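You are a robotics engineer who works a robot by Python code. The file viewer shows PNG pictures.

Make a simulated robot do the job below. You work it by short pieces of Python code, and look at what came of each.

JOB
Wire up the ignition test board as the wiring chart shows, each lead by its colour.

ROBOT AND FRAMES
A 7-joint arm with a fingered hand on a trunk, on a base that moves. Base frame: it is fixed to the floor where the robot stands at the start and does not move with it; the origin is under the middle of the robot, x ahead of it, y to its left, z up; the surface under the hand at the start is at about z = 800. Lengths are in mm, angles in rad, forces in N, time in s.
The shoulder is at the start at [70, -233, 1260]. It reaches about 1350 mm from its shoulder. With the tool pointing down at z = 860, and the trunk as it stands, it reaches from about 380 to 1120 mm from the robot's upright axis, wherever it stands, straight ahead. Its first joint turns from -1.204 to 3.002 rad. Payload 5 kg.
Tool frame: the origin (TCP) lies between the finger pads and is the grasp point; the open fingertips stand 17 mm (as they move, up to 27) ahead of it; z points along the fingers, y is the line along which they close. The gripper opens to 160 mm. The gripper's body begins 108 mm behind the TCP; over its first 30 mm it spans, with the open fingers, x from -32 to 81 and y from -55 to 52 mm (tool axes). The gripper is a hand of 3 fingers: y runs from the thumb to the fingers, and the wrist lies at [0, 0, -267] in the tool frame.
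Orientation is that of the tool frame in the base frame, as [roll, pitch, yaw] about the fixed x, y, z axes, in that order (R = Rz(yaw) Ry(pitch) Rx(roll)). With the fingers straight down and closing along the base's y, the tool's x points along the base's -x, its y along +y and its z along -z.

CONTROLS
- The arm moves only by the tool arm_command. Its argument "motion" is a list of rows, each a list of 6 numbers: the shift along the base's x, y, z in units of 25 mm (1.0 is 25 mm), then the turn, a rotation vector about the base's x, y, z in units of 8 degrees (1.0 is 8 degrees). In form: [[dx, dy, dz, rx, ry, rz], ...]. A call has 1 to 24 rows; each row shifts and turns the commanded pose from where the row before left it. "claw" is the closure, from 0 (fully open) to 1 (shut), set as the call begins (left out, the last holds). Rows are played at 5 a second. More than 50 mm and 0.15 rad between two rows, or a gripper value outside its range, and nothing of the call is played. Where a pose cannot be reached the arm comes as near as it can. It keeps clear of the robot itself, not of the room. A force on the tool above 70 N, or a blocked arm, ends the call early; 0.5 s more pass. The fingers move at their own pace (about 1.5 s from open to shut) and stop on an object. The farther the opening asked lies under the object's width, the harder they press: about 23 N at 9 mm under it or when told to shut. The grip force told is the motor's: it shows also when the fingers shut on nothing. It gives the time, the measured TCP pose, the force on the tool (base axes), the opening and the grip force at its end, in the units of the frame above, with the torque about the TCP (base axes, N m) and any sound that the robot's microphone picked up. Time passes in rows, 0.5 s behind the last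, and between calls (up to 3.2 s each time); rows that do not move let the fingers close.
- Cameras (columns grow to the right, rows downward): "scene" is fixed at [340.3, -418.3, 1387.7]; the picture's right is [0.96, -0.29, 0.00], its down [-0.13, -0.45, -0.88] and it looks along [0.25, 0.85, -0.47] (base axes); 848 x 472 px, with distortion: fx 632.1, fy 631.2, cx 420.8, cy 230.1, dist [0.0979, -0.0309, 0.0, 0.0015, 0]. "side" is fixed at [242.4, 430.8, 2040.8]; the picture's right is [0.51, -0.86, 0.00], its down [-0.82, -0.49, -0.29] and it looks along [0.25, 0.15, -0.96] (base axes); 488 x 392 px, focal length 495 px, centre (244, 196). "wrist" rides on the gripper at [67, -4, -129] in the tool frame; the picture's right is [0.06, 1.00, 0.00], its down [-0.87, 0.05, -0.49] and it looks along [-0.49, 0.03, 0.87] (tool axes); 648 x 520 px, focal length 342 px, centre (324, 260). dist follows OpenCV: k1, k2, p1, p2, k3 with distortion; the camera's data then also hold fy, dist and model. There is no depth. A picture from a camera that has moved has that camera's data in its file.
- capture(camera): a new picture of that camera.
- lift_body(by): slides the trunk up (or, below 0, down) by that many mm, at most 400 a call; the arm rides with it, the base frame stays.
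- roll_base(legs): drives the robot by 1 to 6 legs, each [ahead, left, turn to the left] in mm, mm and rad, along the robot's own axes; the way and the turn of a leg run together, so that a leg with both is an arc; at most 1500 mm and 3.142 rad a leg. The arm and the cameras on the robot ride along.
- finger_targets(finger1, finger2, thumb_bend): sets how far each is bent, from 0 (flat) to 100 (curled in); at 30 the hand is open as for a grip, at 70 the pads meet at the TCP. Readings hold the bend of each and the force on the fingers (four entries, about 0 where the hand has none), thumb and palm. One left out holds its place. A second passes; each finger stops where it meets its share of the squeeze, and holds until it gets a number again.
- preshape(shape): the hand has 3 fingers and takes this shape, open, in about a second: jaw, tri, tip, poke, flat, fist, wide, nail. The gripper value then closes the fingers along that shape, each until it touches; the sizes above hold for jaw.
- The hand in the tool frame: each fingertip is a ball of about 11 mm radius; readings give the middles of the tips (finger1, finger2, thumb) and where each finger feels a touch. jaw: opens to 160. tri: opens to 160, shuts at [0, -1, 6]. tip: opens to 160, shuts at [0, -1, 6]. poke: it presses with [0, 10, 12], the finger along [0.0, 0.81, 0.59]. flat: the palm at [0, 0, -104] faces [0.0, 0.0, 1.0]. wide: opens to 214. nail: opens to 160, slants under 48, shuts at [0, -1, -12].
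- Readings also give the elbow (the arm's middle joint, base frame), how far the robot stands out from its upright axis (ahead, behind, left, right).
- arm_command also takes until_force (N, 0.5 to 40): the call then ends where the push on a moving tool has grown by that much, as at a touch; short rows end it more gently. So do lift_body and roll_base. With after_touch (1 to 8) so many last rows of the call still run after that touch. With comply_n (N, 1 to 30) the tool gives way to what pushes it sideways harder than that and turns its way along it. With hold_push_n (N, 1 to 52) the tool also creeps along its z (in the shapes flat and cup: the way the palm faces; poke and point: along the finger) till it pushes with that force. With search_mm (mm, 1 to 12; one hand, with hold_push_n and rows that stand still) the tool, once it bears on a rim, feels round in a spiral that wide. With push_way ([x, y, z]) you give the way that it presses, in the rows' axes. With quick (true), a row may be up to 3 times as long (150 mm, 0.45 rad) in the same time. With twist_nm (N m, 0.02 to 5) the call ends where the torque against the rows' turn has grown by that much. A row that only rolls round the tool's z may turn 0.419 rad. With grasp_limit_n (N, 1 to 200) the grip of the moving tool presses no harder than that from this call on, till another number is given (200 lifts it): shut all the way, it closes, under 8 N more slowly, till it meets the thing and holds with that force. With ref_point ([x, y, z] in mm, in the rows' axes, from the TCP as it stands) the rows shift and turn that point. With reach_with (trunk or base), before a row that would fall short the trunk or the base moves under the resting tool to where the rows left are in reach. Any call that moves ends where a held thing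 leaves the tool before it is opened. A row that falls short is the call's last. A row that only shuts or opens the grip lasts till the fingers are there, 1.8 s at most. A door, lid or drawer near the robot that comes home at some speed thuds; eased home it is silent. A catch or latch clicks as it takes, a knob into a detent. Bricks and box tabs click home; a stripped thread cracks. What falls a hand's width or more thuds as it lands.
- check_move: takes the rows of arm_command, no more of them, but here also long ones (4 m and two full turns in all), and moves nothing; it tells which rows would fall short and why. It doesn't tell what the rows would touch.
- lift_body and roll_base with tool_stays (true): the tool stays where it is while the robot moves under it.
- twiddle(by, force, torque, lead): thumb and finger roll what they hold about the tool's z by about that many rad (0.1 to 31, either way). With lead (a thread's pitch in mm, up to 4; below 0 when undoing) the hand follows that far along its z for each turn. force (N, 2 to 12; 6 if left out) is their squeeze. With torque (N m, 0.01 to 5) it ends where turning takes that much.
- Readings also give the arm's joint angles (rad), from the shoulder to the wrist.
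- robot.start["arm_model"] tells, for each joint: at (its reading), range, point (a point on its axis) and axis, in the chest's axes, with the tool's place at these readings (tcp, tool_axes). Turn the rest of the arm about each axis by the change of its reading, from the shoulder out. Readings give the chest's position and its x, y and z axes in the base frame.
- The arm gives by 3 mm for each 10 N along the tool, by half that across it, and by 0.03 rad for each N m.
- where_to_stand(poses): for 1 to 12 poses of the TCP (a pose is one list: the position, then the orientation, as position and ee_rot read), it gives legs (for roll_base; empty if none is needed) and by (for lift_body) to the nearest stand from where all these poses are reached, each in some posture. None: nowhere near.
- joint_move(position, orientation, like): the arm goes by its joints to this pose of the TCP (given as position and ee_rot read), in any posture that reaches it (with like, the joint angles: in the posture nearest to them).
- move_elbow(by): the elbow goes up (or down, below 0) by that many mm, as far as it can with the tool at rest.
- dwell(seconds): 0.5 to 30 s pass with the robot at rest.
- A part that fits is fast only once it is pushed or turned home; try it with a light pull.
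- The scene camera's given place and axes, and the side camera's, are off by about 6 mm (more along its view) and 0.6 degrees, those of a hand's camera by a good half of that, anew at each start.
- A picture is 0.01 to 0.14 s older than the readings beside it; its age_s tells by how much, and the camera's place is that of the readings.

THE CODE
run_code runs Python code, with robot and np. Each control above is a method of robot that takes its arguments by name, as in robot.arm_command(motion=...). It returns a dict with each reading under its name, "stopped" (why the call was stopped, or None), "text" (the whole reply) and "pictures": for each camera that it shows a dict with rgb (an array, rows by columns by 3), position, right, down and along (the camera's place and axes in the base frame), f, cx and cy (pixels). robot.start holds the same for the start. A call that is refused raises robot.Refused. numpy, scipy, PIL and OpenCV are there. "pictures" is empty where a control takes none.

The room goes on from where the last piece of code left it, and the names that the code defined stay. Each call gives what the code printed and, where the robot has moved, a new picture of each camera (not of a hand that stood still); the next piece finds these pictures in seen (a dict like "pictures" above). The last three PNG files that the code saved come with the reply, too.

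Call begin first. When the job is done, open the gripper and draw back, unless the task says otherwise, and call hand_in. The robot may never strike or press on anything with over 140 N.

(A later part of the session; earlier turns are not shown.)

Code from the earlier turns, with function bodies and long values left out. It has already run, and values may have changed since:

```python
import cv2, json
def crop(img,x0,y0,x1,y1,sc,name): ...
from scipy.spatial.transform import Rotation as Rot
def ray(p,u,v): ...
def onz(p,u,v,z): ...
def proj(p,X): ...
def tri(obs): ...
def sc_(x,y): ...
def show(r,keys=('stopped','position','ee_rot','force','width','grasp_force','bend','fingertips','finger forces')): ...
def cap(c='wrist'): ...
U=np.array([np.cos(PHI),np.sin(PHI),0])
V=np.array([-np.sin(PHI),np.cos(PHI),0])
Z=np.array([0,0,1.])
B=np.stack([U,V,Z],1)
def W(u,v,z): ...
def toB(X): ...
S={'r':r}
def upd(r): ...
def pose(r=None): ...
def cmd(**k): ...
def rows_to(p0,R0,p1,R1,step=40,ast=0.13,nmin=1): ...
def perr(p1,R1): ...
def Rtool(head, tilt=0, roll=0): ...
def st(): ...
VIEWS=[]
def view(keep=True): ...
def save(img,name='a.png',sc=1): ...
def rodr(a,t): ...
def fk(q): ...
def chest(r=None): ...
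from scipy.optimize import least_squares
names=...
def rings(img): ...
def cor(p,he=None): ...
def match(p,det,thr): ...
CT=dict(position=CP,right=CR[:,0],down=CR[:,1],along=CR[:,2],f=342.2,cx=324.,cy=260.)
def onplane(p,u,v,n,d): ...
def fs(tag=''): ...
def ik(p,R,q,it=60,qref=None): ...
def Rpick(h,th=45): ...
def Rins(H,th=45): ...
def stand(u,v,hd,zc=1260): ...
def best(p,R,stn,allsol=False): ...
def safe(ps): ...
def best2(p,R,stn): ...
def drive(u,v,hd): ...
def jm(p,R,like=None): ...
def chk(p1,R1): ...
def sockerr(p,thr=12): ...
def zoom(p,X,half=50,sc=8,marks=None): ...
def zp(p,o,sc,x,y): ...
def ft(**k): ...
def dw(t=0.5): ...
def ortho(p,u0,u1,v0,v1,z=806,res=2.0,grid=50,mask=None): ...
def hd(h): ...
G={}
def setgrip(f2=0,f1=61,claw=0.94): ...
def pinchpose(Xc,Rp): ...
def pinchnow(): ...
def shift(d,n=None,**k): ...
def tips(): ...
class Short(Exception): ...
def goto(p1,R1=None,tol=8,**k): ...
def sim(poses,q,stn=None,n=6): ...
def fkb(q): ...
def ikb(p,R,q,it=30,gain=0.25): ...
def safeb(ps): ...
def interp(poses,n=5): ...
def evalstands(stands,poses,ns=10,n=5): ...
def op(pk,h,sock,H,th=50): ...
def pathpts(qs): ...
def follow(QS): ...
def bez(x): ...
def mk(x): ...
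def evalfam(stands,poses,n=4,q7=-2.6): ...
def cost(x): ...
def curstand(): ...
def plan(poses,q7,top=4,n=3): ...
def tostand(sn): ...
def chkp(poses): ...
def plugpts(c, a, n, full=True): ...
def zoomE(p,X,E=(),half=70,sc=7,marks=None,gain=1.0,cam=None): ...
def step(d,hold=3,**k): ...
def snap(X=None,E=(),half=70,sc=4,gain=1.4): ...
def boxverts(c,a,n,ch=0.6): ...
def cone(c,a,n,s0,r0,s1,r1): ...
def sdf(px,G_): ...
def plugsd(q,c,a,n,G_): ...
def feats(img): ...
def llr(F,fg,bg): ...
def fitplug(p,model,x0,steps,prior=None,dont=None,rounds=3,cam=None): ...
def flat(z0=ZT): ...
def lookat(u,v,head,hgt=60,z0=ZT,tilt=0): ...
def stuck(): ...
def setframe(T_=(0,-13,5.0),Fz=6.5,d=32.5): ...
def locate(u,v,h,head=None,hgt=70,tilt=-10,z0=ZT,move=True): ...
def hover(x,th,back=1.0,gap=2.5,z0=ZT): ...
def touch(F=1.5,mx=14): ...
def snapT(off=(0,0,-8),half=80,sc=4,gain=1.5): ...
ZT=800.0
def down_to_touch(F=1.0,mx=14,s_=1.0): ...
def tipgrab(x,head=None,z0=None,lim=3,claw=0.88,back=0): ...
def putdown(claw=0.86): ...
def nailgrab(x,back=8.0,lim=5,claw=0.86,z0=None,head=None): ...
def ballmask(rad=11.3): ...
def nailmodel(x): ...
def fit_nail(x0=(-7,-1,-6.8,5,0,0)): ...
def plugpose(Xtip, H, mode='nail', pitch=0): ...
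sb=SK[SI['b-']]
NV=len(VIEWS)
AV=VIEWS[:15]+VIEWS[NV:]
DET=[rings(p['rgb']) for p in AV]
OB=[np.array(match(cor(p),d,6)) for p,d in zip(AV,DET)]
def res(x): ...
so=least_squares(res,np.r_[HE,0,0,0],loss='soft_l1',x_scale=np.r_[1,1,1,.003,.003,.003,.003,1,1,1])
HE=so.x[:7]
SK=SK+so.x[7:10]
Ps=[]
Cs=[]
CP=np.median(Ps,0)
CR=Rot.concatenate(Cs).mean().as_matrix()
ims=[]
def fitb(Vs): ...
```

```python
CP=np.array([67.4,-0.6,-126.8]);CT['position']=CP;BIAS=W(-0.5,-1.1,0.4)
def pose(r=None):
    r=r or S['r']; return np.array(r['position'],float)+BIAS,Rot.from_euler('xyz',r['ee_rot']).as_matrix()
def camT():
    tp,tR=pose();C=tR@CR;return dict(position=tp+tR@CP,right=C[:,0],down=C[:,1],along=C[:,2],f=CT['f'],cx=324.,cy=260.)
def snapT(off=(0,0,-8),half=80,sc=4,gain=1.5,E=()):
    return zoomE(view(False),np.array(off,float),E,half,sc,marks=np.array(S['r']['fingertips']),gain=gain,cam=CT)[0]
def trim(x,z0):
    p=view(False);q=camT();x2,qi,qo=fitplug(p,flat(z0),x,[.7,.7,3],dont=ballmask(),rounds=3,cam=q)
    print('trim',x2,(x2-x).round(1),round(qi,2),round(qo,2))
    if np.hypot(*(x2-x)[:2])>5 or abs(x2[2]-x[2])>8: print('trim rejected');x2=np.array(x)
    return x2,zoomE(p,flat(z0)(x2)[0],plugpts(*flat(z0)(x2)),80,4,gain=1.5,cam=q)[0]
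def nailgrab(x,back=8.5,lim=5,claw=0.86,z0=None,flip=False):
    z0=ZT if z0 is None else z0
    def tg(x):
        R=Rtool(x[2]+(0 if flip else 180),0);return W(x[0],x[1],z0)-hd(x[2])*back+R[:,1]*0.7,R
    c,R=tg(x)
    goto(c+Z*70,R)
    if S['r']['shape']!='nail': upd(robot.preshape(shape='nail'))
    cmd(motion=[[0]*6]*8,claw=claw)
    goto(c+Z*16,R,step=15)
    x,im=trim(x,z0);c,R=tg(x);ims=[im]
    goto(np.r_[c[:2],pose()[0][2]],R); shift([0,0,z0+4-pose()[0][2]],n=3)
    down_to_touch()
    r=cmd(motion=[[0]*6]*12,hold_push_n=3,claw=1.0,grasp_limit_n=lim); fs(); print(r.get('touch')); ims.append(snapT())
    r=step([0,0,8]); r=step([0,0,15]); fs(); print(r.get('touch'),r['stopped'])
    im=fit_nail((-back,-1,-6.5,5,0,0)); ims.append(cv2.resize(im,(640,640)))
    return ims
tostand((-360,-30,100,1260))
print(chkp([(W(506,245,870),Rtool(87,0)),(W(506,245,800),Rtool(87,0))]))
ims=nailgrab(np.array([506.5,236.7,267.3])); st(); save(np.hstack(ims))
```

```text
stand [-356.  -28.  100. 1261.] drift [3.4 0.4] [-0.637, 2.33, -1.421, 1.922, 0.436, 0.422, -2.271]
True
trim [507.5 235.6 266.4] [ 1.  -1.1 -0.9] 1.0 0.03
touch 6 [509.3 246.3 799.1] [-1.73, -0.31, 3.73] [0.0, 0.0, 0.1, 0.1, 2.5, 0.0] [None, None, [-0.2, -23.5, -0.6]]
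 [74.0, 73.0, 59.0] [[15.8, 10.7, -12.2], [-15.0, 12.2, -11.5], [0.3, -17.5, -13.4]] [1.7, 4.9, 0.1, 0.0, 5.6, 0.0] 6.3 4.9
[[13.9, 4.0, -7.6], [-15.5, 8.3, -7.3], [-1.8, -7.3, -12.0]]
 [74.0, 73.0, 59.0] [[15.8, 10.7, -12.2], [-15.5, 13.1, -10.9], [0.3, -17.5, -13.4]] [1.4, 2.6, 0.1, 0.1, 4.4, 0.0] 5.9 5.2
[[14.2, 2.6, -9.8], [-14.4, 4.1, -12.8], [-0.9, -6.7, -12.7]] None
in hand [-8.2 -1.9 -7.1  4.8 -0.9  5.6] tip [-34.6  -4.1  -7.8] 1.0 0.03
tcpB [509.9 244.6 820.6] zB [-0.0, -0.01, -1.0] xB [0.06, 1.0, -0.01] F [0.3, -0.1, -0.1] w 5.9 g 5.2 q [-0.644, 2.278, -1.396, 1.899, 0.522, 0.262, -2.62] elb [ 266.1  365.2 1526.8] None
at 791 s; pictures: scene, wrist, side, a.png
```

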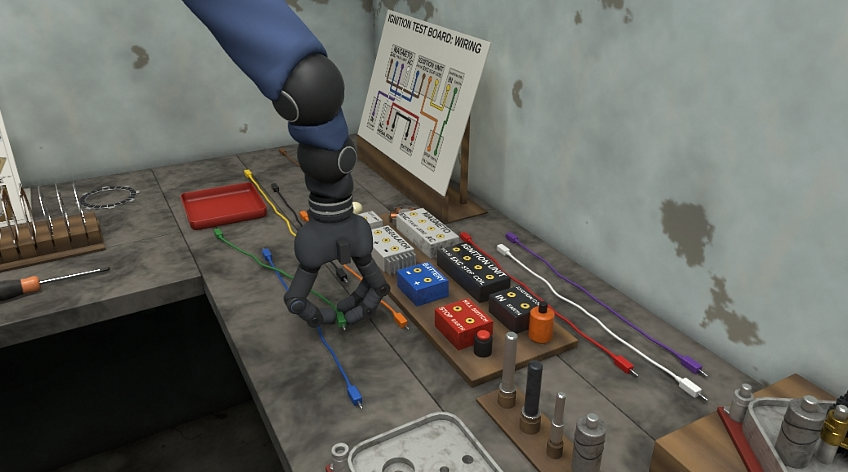

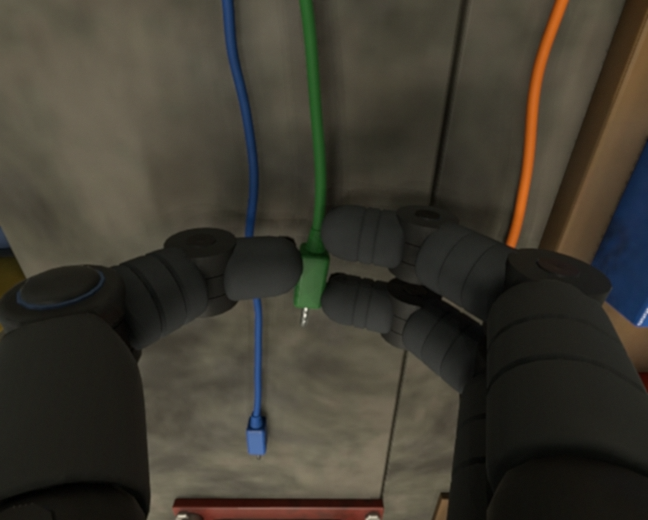

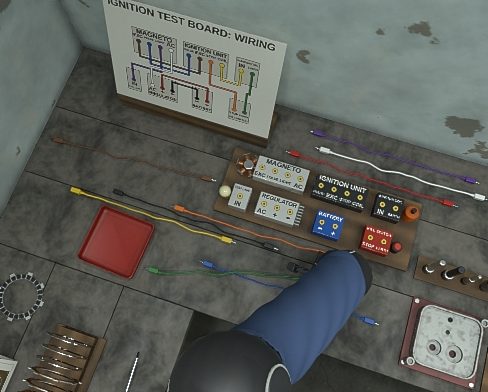

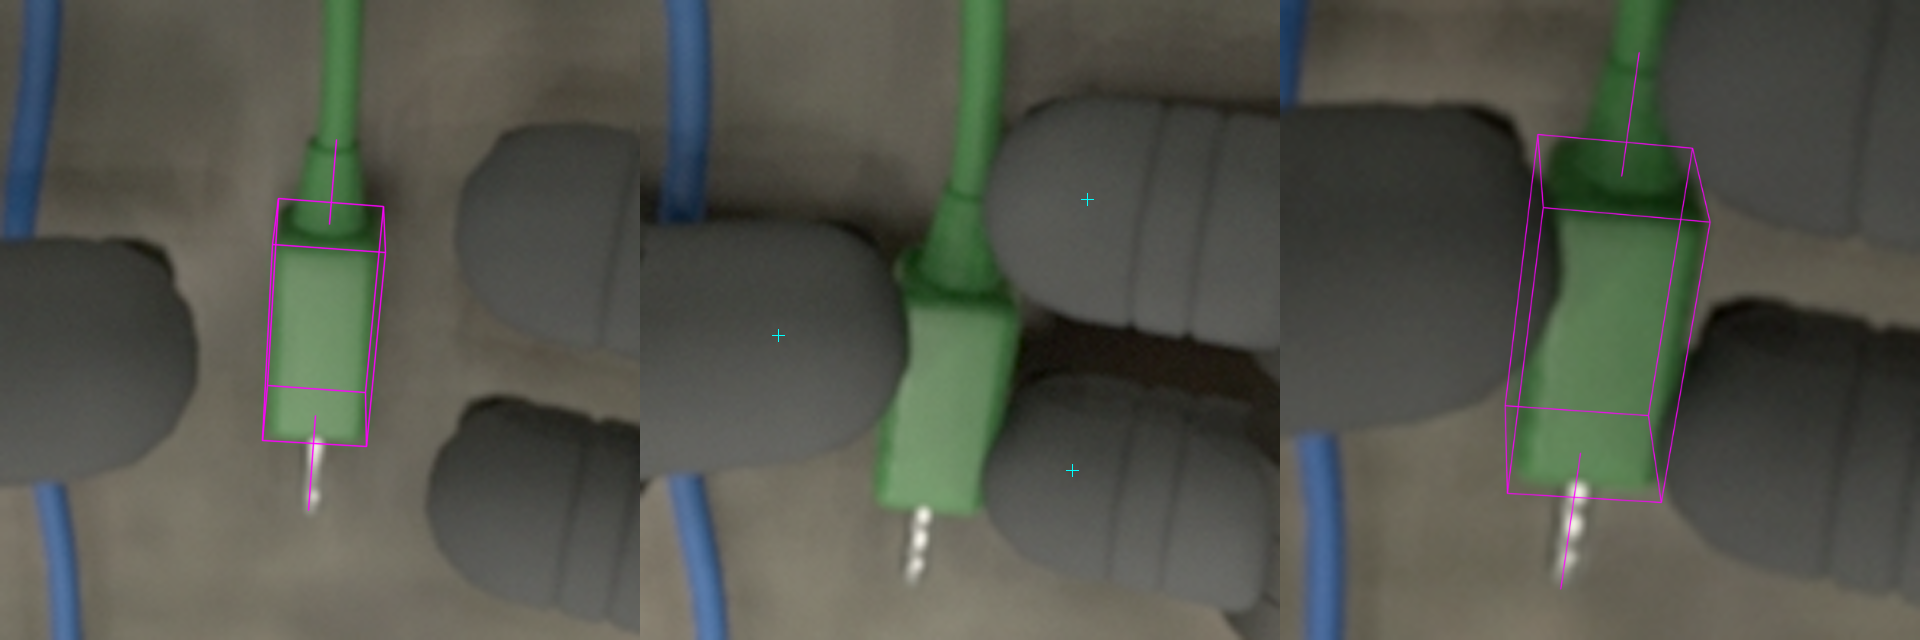

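```python
def evalfam(stands,poses,n=4,q7=-2.6):
    sds=np.array([[-0.5,2.05,-0.9,1.6,-0.9,0.4,q7],[0.6,2.05,-1.9,1.8,0.5,0.1,q7]]);ns=2
    cp=np.repeat([stand(*s_)[0] for s_ in stands],ns,0);cR=np.repeat([stand(*s_)[1] for s_ in stands],ns,0)
    q=np.tile(sds,(len(stands),1));M=np.full(len(cp),9.);Q=[]
    for i,(p,R) in enumerate(interp(poses,n)):
        q,m,ps=ikb(np.einsum('nji,nj->ni',cR,p-cp),cR.transpose(0,2,1)@R,q,40 if i==0 else 10)
        m=np.where(safeb((cp[:,None]+np.einsum('nij,nkj->nki',cR,ps))@B),m,-1)
        m=np.minimum(m,q[:,1]-1.57+0.15);m=np.minimum(m,(1.57-np.abs(q[:,5]))+0.15);m=np.minimum(m,q[:,3]-0.3)
        M=np.minimum(M,m);Q.append(q)
    M=M.reshape(-1,ns);j=M.argmax(1);Q=np.array(Q).reshape(len(Q),-1,ns,7)
    return M.max(1),Q[:,np.arange(len(stands)),j]
def safeb(ps):
    ok=np.ones(len(ps),bool)
    for a,b,rad in[(ps[:,1],ps[:,3],95),(ps[:,3],ps[:,4],65)]:
        for t in np.linspace(0,1,6):
            x=a+(b-a)*t
            ok&=~(x[:,0]>958-rad-10)
            ok&=~(((x[:,0]>360-rad)|(x[:,1]>510-rad))&(x[:,2]<np.where(x[:,1]>120,840,980)+rad))
            ok&=~((x[:,0]>820-rad)&(x[:,1]>470-rad)&(x[:,1]<890+rad)&(x[:,2]<1160+rad))
    return ok
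GRID=[(u,v,h_,z) for u in (-240,-340,-440,-540) for v in (170,70,-30,-130,-230) for h_ in (70,80,90,100,110,120) for z in (980,1080,1180,1280,1380)]
seqA=[(W(520,280,810),Rtool(85,0)),(W(560,290,920),Rtool(10,0)),plugpose(sb+Z*70,0),plugpose(sb-Z*8,0),(W(661,277,950),Rtool(0,0)),(W(753,111,875),Rtool(-90,0)),(W(753,460,875),Rtool(-90,0))]
for ps_ in (seqA,seqA[1:5],seqA[2:4]):
    M,Q=evalfam(GRID,ps_,3,-2.0)
    for i in np.argsort(-M)[:5]: print(GRID[i],round(M[i],2))
    print(Q[::3,np.argmax(M)].round(2).tolist())
```

```text
(-440, 70, 110, 1180) 0.21
(-440, 170, 100, 1280) 0.19
(-440, 70, 100, 1280) 0.19
(-440, 170, 100, 1180) 0.18
(-440, 170, 80, 1180) 0.17
[[-0.35, 2.1, -1.97, 1.65, 0.77, 0.43, -2.57], [-0.06, 2.27, -2.03, 1.58, 0.53, 0.69, -1.36], [0.18, 2.06, -1.82, 1.86, -0.94, -1.28, -0.69], [0.36, 1.92, -1.94, 1.76, -1.14, -1.32, -0.54], [0.1, 2.17, -2.19, 1.25, 0.65, 0.87, -1.05], [0.85, 2.18, -2.36, 0.9, -0.3, 1.04, -0.34], [0.39, 1.9, -1.78, 0.73, -0.46, 1.12, -0.14]]
(-540, -30, 90, 1180) 0.37
(-540, 70, 80, 1180) 0.36
(-540, -130, 100, 1180) 0.35
(-540, 170, 90, 1280) 0.35
(-540, 170, 100, 1280) 0.35
[[-0.12, 2.14, -0.93, 1.26, -0.64, 0.83, -1.89], [-0.0, 1.95, -1.0, 1.63, -0.67, -1.26, -1.55], [-0.01, 1.84, -1.02, 1.57, -0.54, -1.32, -1.66], [-0.39, 1.98, -0.7, 0.76, -0.94, 1.04, -2.09]]
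(-540, -230, 110, 1080) 0.51
(-540, -230, 120, 1080) 0.51
(-540, -130, 120, 1080) 0.5
(-540, 170, 110, 1080) 0.49
(-540, -130, 90, 980) 0.49
[[0.48, 2.05, -1.42, 1.45, -0.78, -1.08, -1.6], [0.48, 1.95, -1.49, 1.4, -0.78, -1.12, -1.53]]
at 791 s; pictures: none, as the robot has not moved
```

```python
GRID=[g for g in GRID if not(g[0]<-400 and g[1]>80)]
def held():
    r=S['r'];return r['grasp_force']>1.5 and r['finger forces'][4]>1
goto(W(530,280,890),step=20); goto(W(550,290,910),Rtool(20,0),step=20,ast=0.1); fs()
tostand((-480,0,100,1130)); fs()
tg=plugpose(sb+Z*45,0)
print(chkp([tg,plugpose(sb-Z*8,0)]))
goto(tg[0]-U*50+Z*10,tg[1],step=20,ast=0.1); st(); goto(*tg,step=15); st(); fs()
save(fit_nail((-8,-2,-6.5,5,0,0)))
```

```text
[74.0, 73.0, 59.0] [[15.6, 11.5, -13.5], [-15.5, 13.1, -10.9], [0.3, -17.5, -13.4]] [1.2, 2.6, 0.0, 0.0, 3.8, 0.0] 5.4 4.7
stand [-482.   -3.  100. 1132.] drift [4.  0.1] [-0.234, 2.363, -1.599, 1.529, 0.377, 0.792, -1.485]
 [74.0, 73.0, 59.0] [[15.0, 9.6, -13.6], [-15.5, 13.1, -10.9], [0.3, -17.5, -13.4]] [1.1, 2.6, 0.0, 0.0, 3.7, 0.1] 5.4 4.6
True
tcpB [616.8 275.9 938.2] zB [1.0, 0.0, 0.01] xB [-0.01, 0.08, 1.0] F [0.5, 0.5, 0.6] w 5.3 g 5.2 q [-0.387, 2.142, -1.129, 1.911, -1.21, -1.134, -0.471] elb [ 201.1  310.2 1384.1] None
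tcpB [669.7 274.7 924.3] zB [1.0, 0.0, 0.03] xB [-0.03, 0.08, 1.0] F [-0.3, 0.5, -0.9] w 5.3 g 5.0 q [-0.443, 2.112, -1.154, 1.791, -1.016, -1.108, -0.618] elb [ 203.5  319.9 1360.7] None
 [74.0, 73.0, 59.0] [[15.0, 9.6, -13.6], [-15.5, 13.1, -10.9], [0.5, -15.7, -12.9]] [1.0, 2.4, 0.0, 0.0, 3.5, 0.0] 5.3 5.0
in hand [-8.4 -1.5 -6.8  5.3 -0.   1.4] tip [-34.8  -3.9  -6.9] 1.0 0.0
at 806 s; pictures: scene, wrist, side, a.png
```

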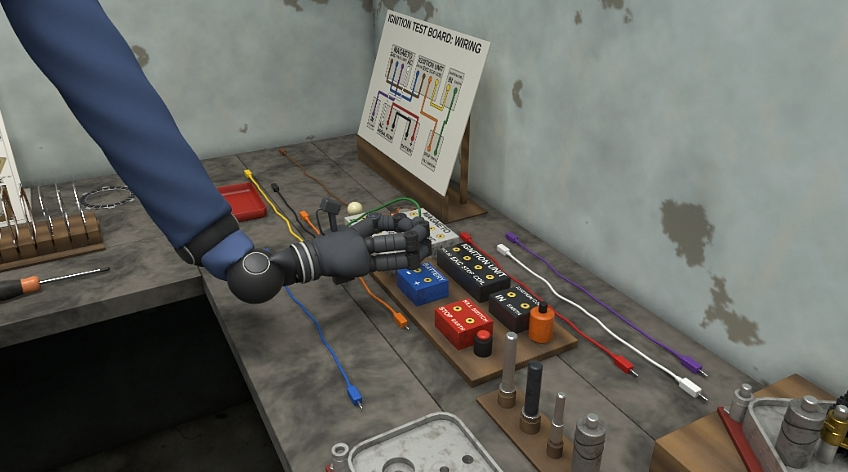

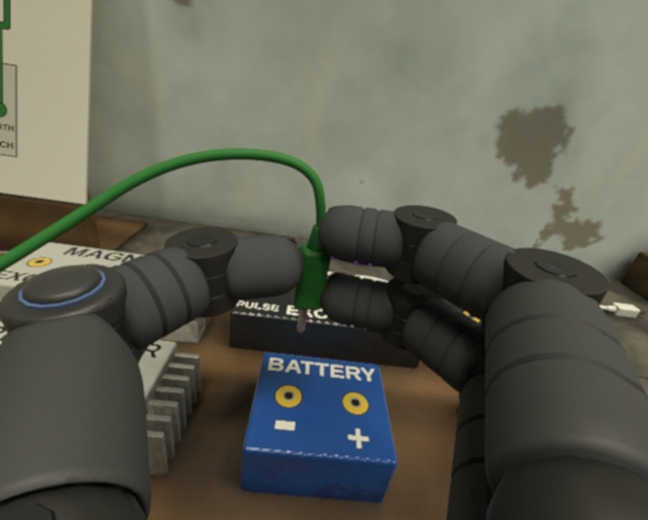

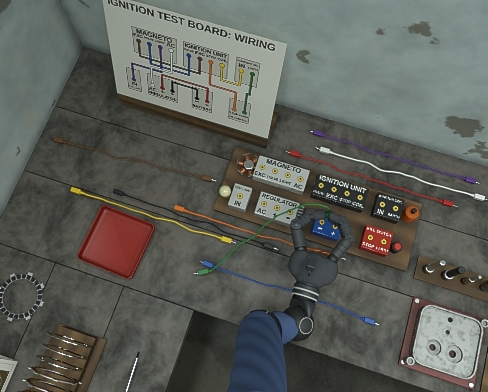

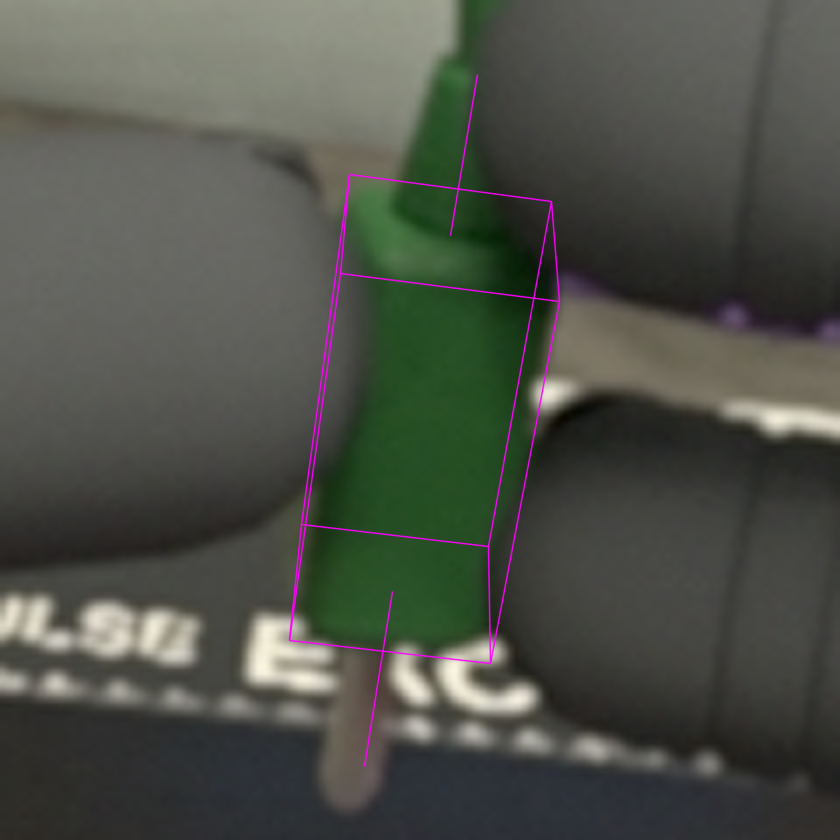

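```python
goto(*plugpose(sb+Z*20,0),step=10); goto(*plugpose(sb+Z*7,0),step=5); st()
def sockT(p,names_=None,thr=14):
    # sockets seen now, as an offset of the board in the frame of the present pose reading
    q=camT();ob=match(q,rings(p['rgb']),thr)
    if not ob: return None,0
    e=np.array([onz(q,u,v,SK[i][2])-SK[i] for i,u,v in ob]);w=np.array([1/(np.linalg.norm(SK[i]-q['position'])/100)**4 for i,_,_ in ob])
    return (e*w[:,None]).sum(0)/w.sum(),[names[i] for i,_,_ in ob]
p=view(False);print(sockT(p),sockerr(p))
tp,tR=pose();c_=tp+tR@G['c']
a=zoomE(p,tp+tR@G['tip'],plugpts(c_,tR@G['a'],tR@G['n']),50,9,marks=[sb],gain=1.3,cam=camT())[0]
b=zoomE(cap('scene'),tp+tR@G['tip'],(),30,15,gain=1.3)[0]
save(np.hstack([a,b]))
```

```text
tcpB [669.1 275.7 890.4] zB [1.0, -0.01, -0.0] xB [0.0, 0.09, 1.0] F [-0.5, -0.1, 0.4] w 5.3 g 5.3 q [-0.454, 2.072, -1.122, 1.772, -1.011, -1.101, -0.648] elb [ 213.2  313.4 1341.1] None
(array([-1.7, -0.7,  0. ]), ['mLIGHT']) (array([-0.5, -0.9, -0.4]), array([0., 0., 0.]), 1)
at 809 s; pictures: scene, wrist, side, a.png
```

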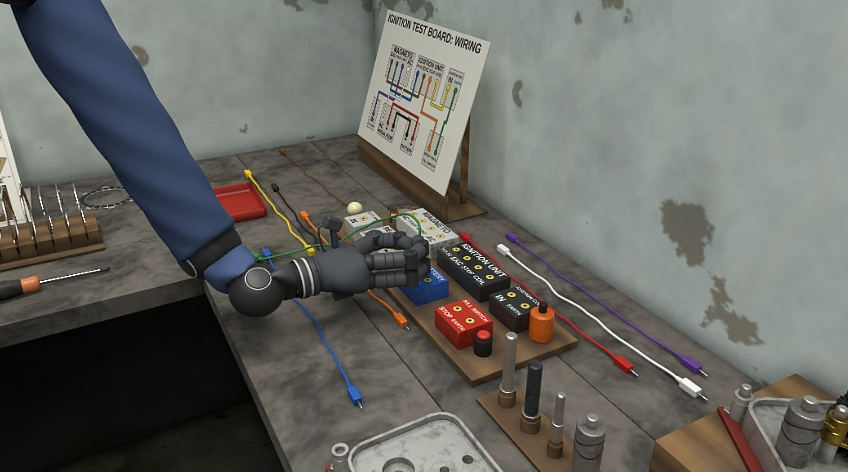

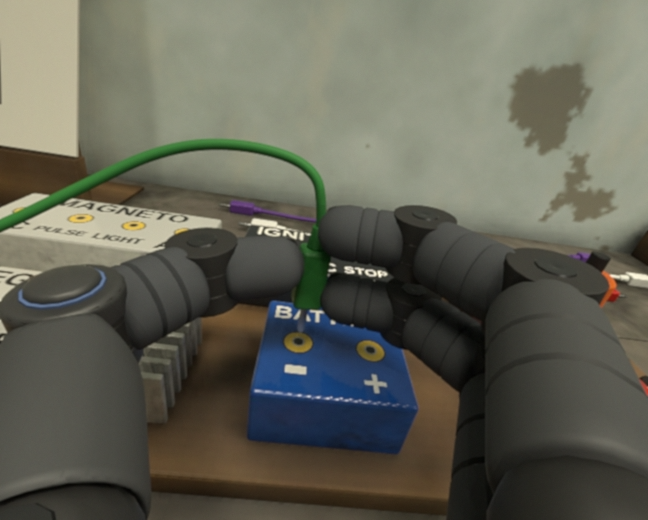

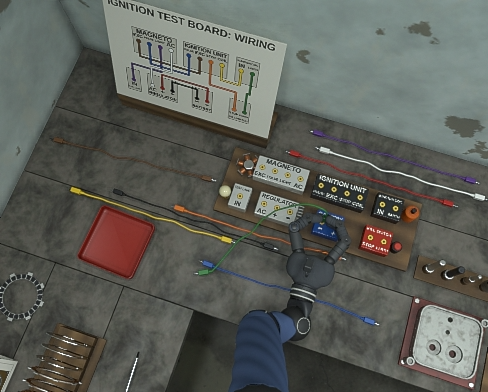

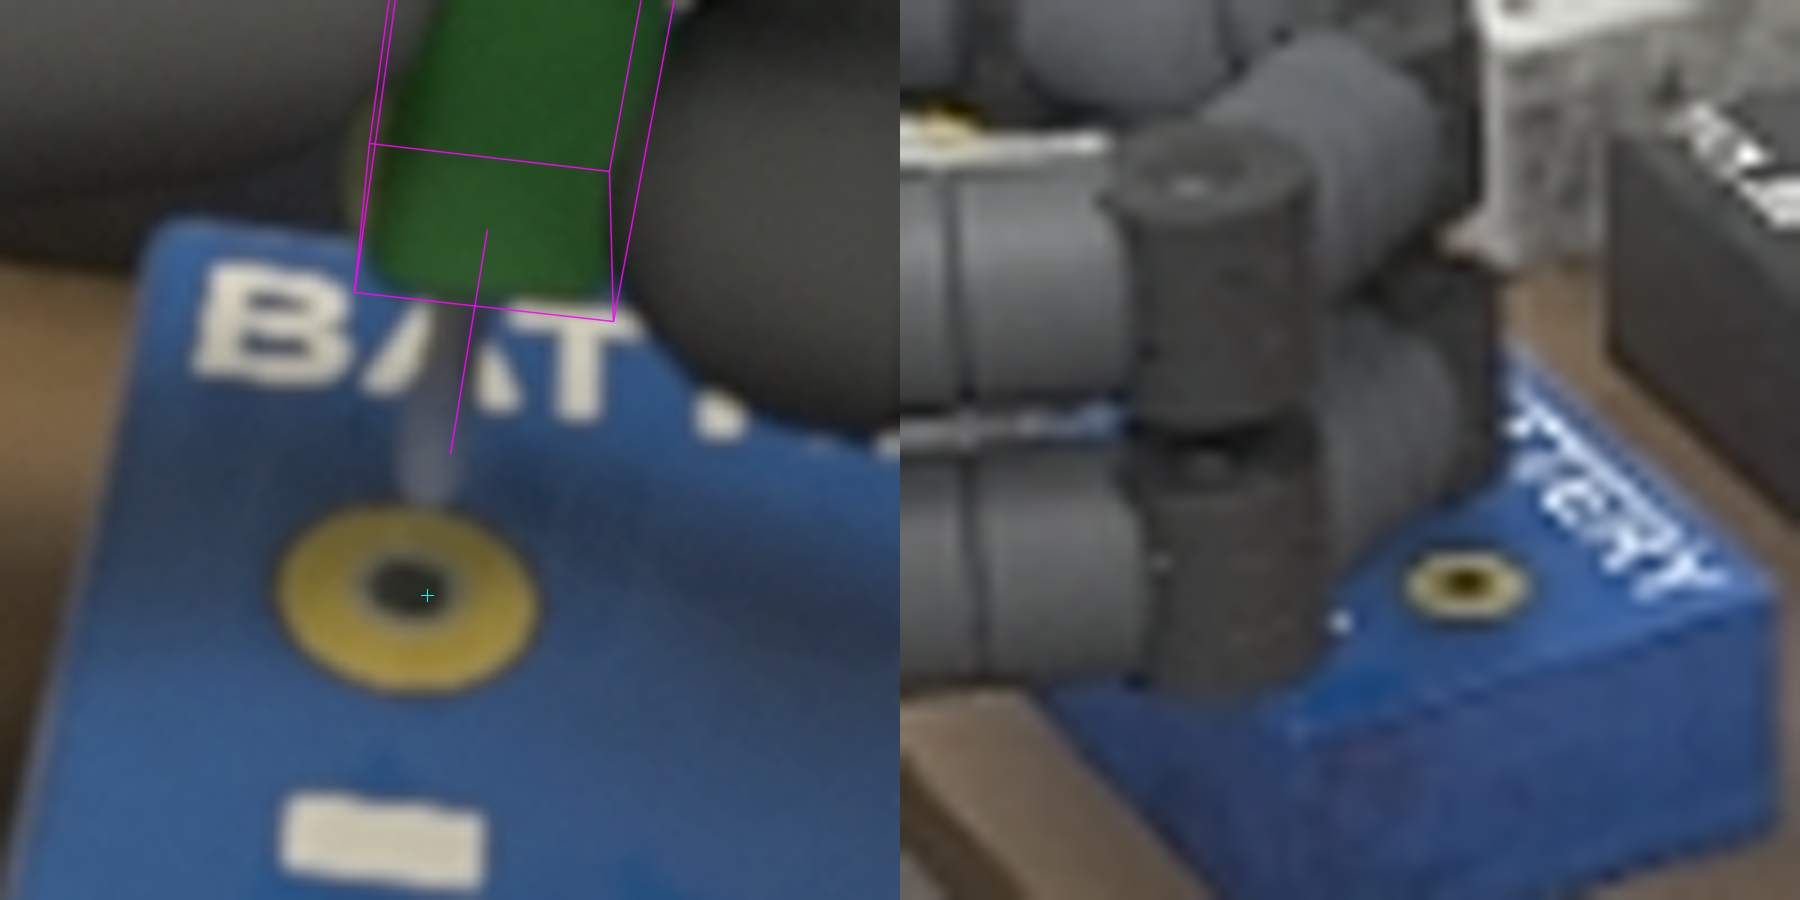

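```python
def tipz(): tp,tR=pose(); return toB(tp+tR@G['tip'])
def snapTip(half=40,sc=6): return zoomE(view(False),G['tip']+G['a']*-4,(),half,sc,gain=1.3,cam=CT)[0]
ims=[]
for i in range(17):
    r=step([0,0,-1.0],hold=3); print(i,tipz(),toB(r['mean force']),r['finger forces'],r['width'],r['stopped'],r.get('sound'))
    ims.append(snapTip())
    if r['mean force'][2]>1.5: break
ims=ims[-8:]+[np.zeros_like(ims[0])]*(8-len(ims[-8:]))
save(np.vstack([np.hstack(ims[:4]),np.hstack(ims[4:])]))
```

```text
0 [661.6 274.5 853.6] [ 0.1 -0.1 -0.2] [0.9, 2.5, 0.0, 0.1, 3.6, 0.1] 5.3 None None
1 [661.7 274.6 853.7] [-0.3  0.3 -0.2] [0.9, 2.5, 0.1, 0.1, 3.5, 0.0] 5.3 None None
2 [660.1 276.7 853.2] [-0.2 -0.2 -0.3] [0.9, 2.6, 0.0, 0.0, 3.5, 0.0] 5.3 None None
3 [662.1 276.5 851. ] [-0.5 -0.1 -0.3] [0.9, 2.4, 0.1, 0.0, 3.5, 0.0] 5.3 None None
4 [660.8 275.9 849.4] [ 0.   0.  -0.1] [0.9, 2.5, 0.1, 0.1, 3.5, 0.1] 5.3 None None
5 [661.3 276.5 848.3] [ 0.3 -0.1 -0.4] [0.8, 2.4, 0.0, 0.0, 3.6, 0.0] 5.3 None None
6 [660.9 275.8 847.2] [ 0.2  0.1 -0. ] [0.9, 2.4, 0.0, 0.0, 3.6, 0.0] 5.3 None None
7 [659.  274.5 846. ] [-0.2  0.4  0.3] [1.0, 2.3, 0.0, 0.0, 4.0, 0.0] 5.3 None None
8 [658.9 275.1 845.7] [0.3 0.  2.3] [0.9, 2.8, 0.0, 0.0, 3.5, 0.0] 5.3 None None
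at 817 s; pictures: scene, wrist, side, a.png
```

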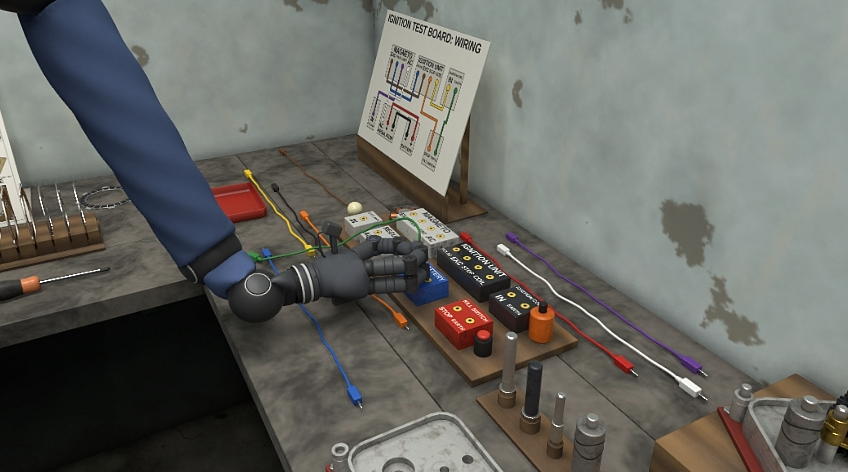

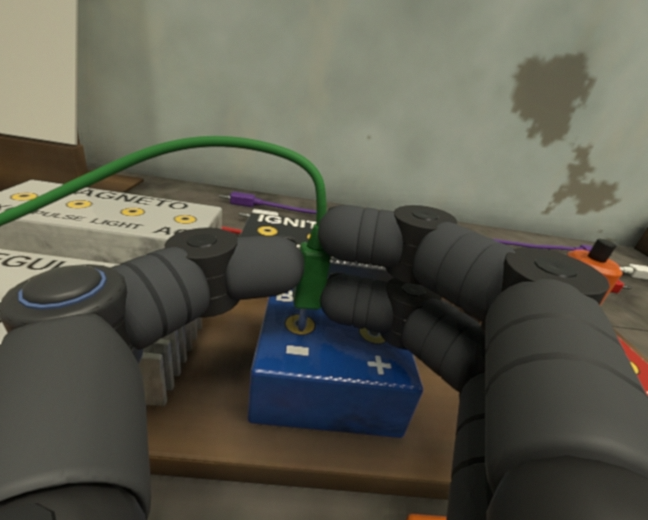

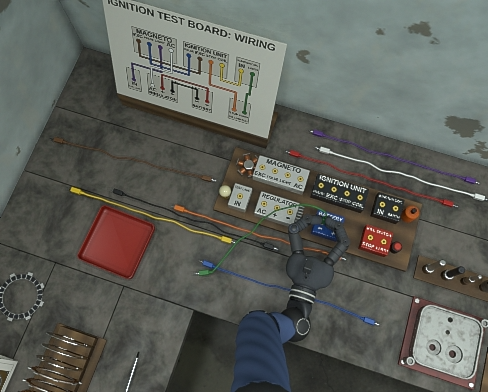

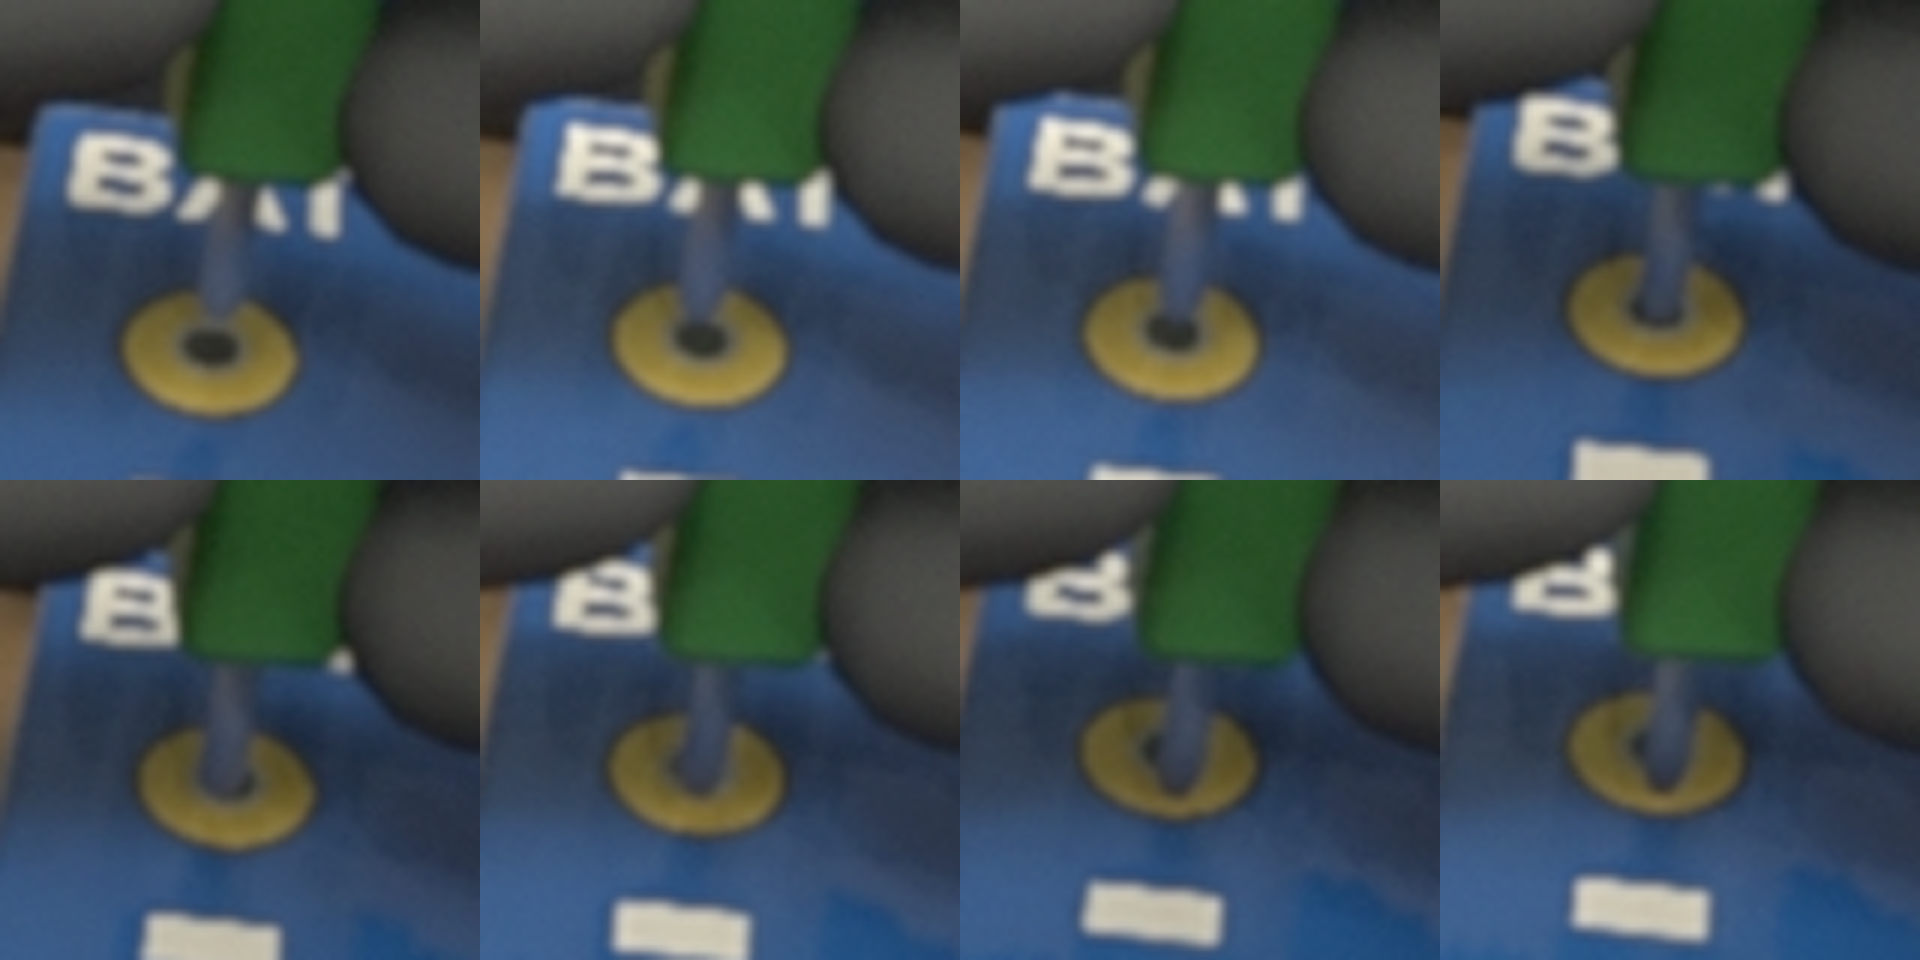

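```python
step([0,0,2.5]); step(U*3.3+V*0.3)
ims=[snapTip()]
for i in range(11):
    r=step([0,0,-1.0],hold=3); print(i,tipz(),toB(r['mean force']),r['finger forces'],r['width'],r['stopped'],r.get('sound'))
    ims.append(snapTip())
    if r['mean force'][2]>1.5: break
ims=ims[-8:]+[np.zeros_like(ims[0])]*(8-len(ims[-8:]))
save(np.vstack([np.hstack(ims[:4]),np.hstack(ims[4:])]))
```

```text
0 [663.8 275.9 847.7] [ 0.2  0.3 -0.3] [1.0, 2.6, 0.0, 0.0, 3.6, 0.1] 5.3 None None
1 [662.3 276.3 847.1] [ 0.  -0.1  0.1] [0.9, 2.6, 0.1, 0.0, 3.8, 0.0] 5.3 None None
2 [663.9 275.4 845.8] [ 0.1 -0.4  1.7] [1.3, 2.7, 0.0, 0.0, 3.4, 0.0] 5.3 None None
at 821 s; pictures: scene, wrist, side, a.png
```

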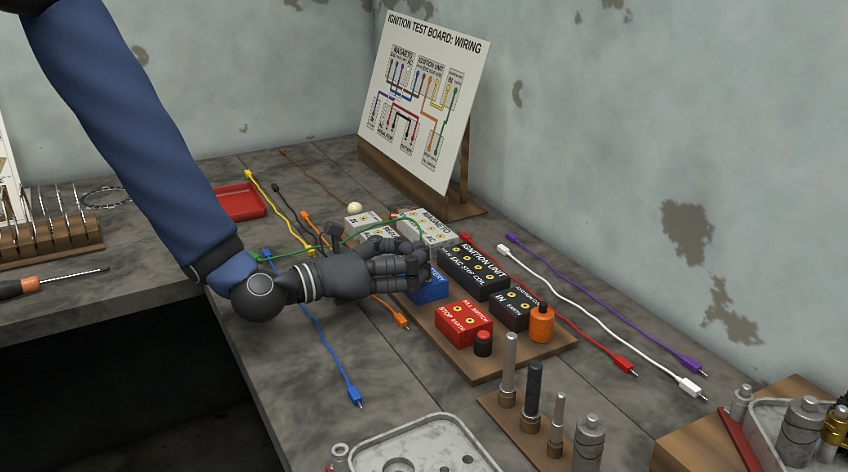

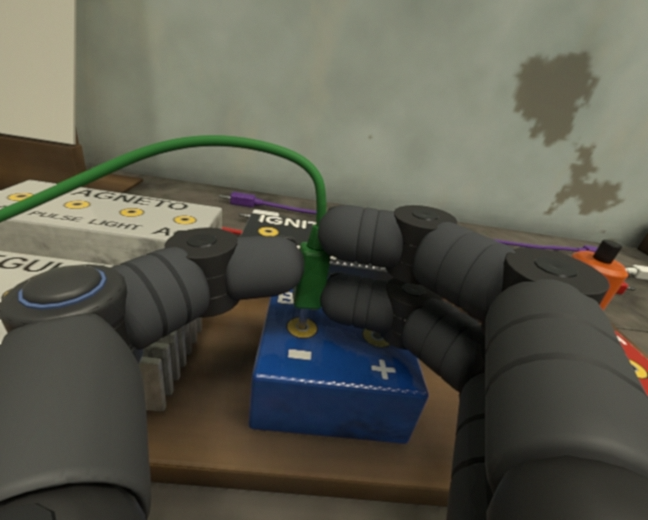

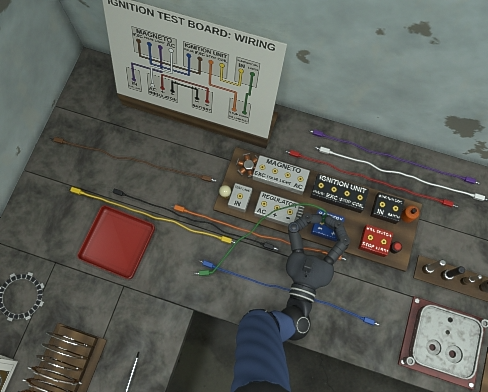

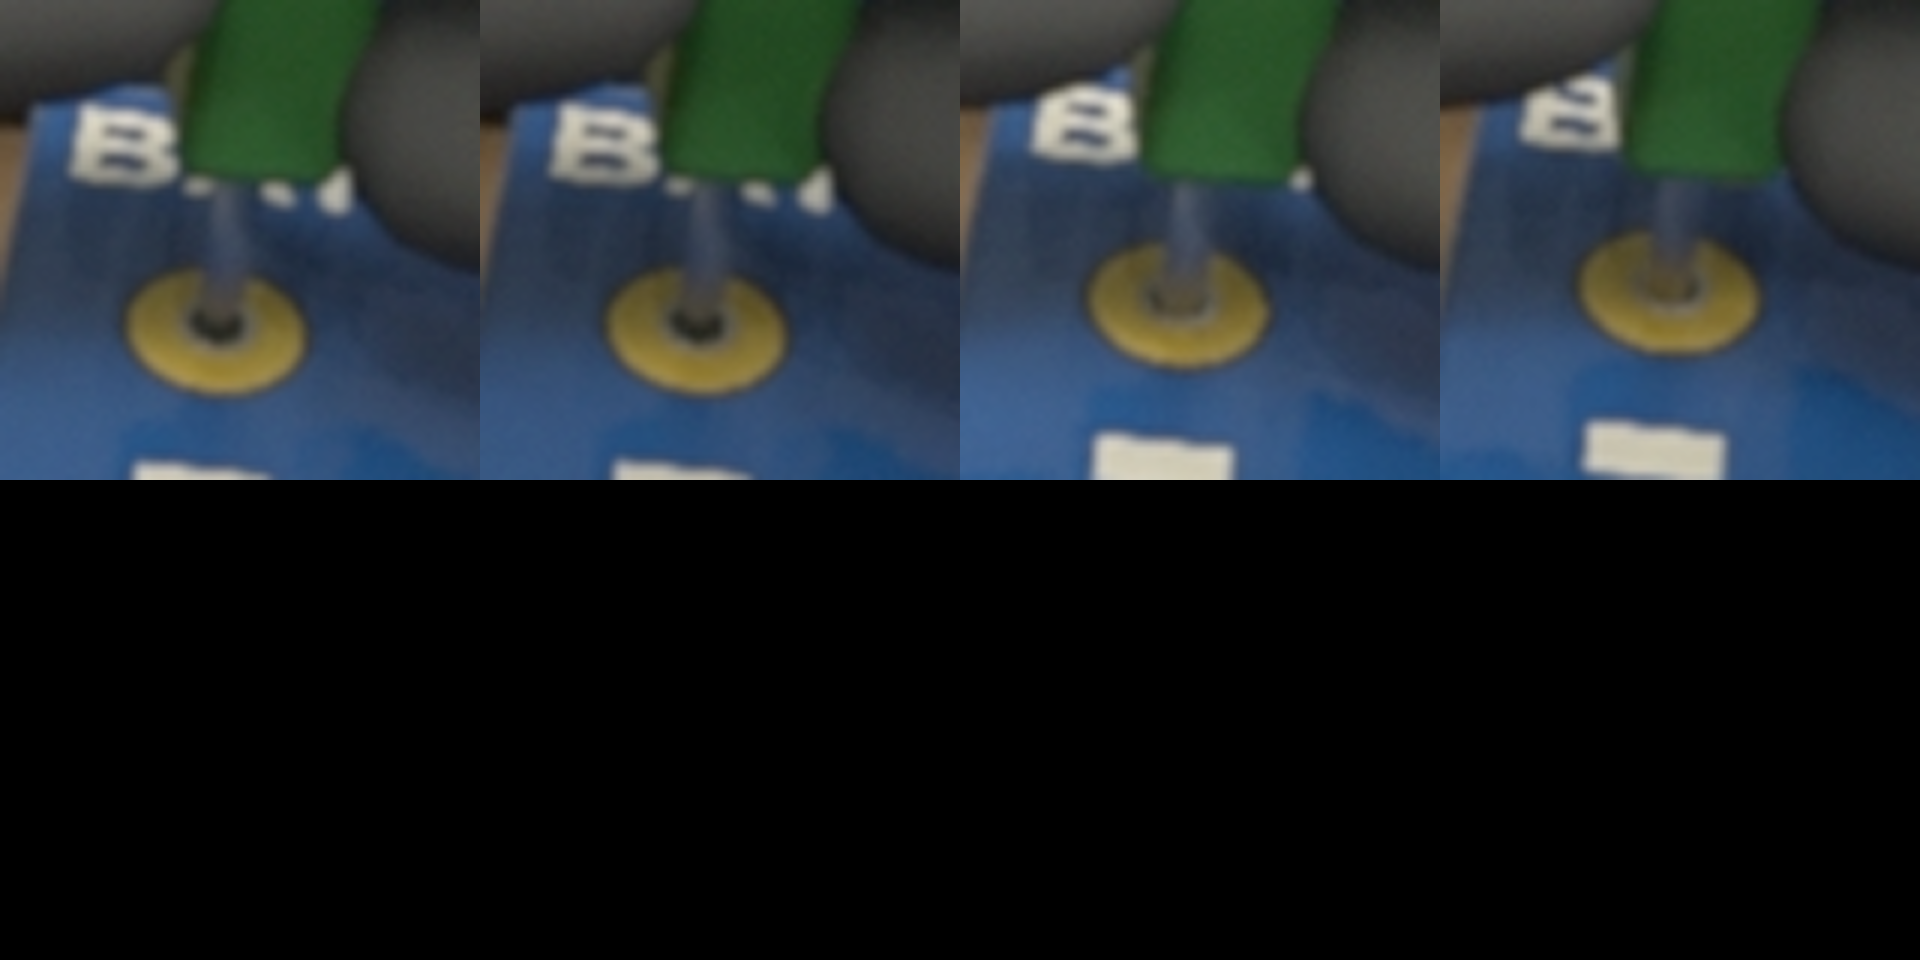

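```python
ims=[]
for i in range(8):
    r=step([0,0,-0.8],hold=3); print(i,tipz(),toB(r['mean force']),r['finger forces'],r['width'],r['stopped'],[l for l in r['text'].split('\n') if 'sound' in l or 'hear' in l])
    ims.append(snapTip())
    if r['mean force'][2]>5.5: break
ims=ims[-8:]+[np.zeros_like(ims[0])]*(8-len(ims[-8:]))
save(np.vstack([np.hstack(ims[:4]),np.hstack(ims[4:])]))
```

```text
0 [663.1 276.2 843.9] [ 0.1 -0.4  0. ] [1.3, 3.2, 0.0, 0.1, 3.4, 0.0] 5.3 None []
1 [663.6 276.5 843.5] [ 0.  -0.1  1. ] [1.4, 3.3, 0.0, 0.1, 3.5, 0.0] 5.3 None []
2 [663.6 276.4 843.5] [-0.1 -0.4  1.2] [1.3, 3.2, 0.0, 0.0, 3.6, 0.0] 5.3 None []
3 [663.4 276.5 842.8] [ 0.  -1.2  3. ] [1.7, 2.8, 0.0, 0.0, 4.1, 0.0] 5.3 None []
4 [663.4 276.5 842.8] [-0.   0.1  2.4] [1.6, 2.8, 0.0, 0.0, 4.0, 0.0] 5.3 None []
5 [666.3 276.  842.5] [-0.5  0.3  3.3] [1.9, 2.3, 0.0, 0.0, 4.8, 0.1] 5.4 None []
6 [665.7 277.5 841.7] [0.  0.2 4. ] [1.9, 2.6, 0.0, 0.0, 4.3, 0.1] 5.4 None []
7 [663.1 277.5 841.6] [-0.4  0.7  4.1] [2.6, 2.5, 0.0, 0.0, 4.9, 0.0] 5.4 None []
at 829 s; pictures: scene, wrist, side, a.png
```

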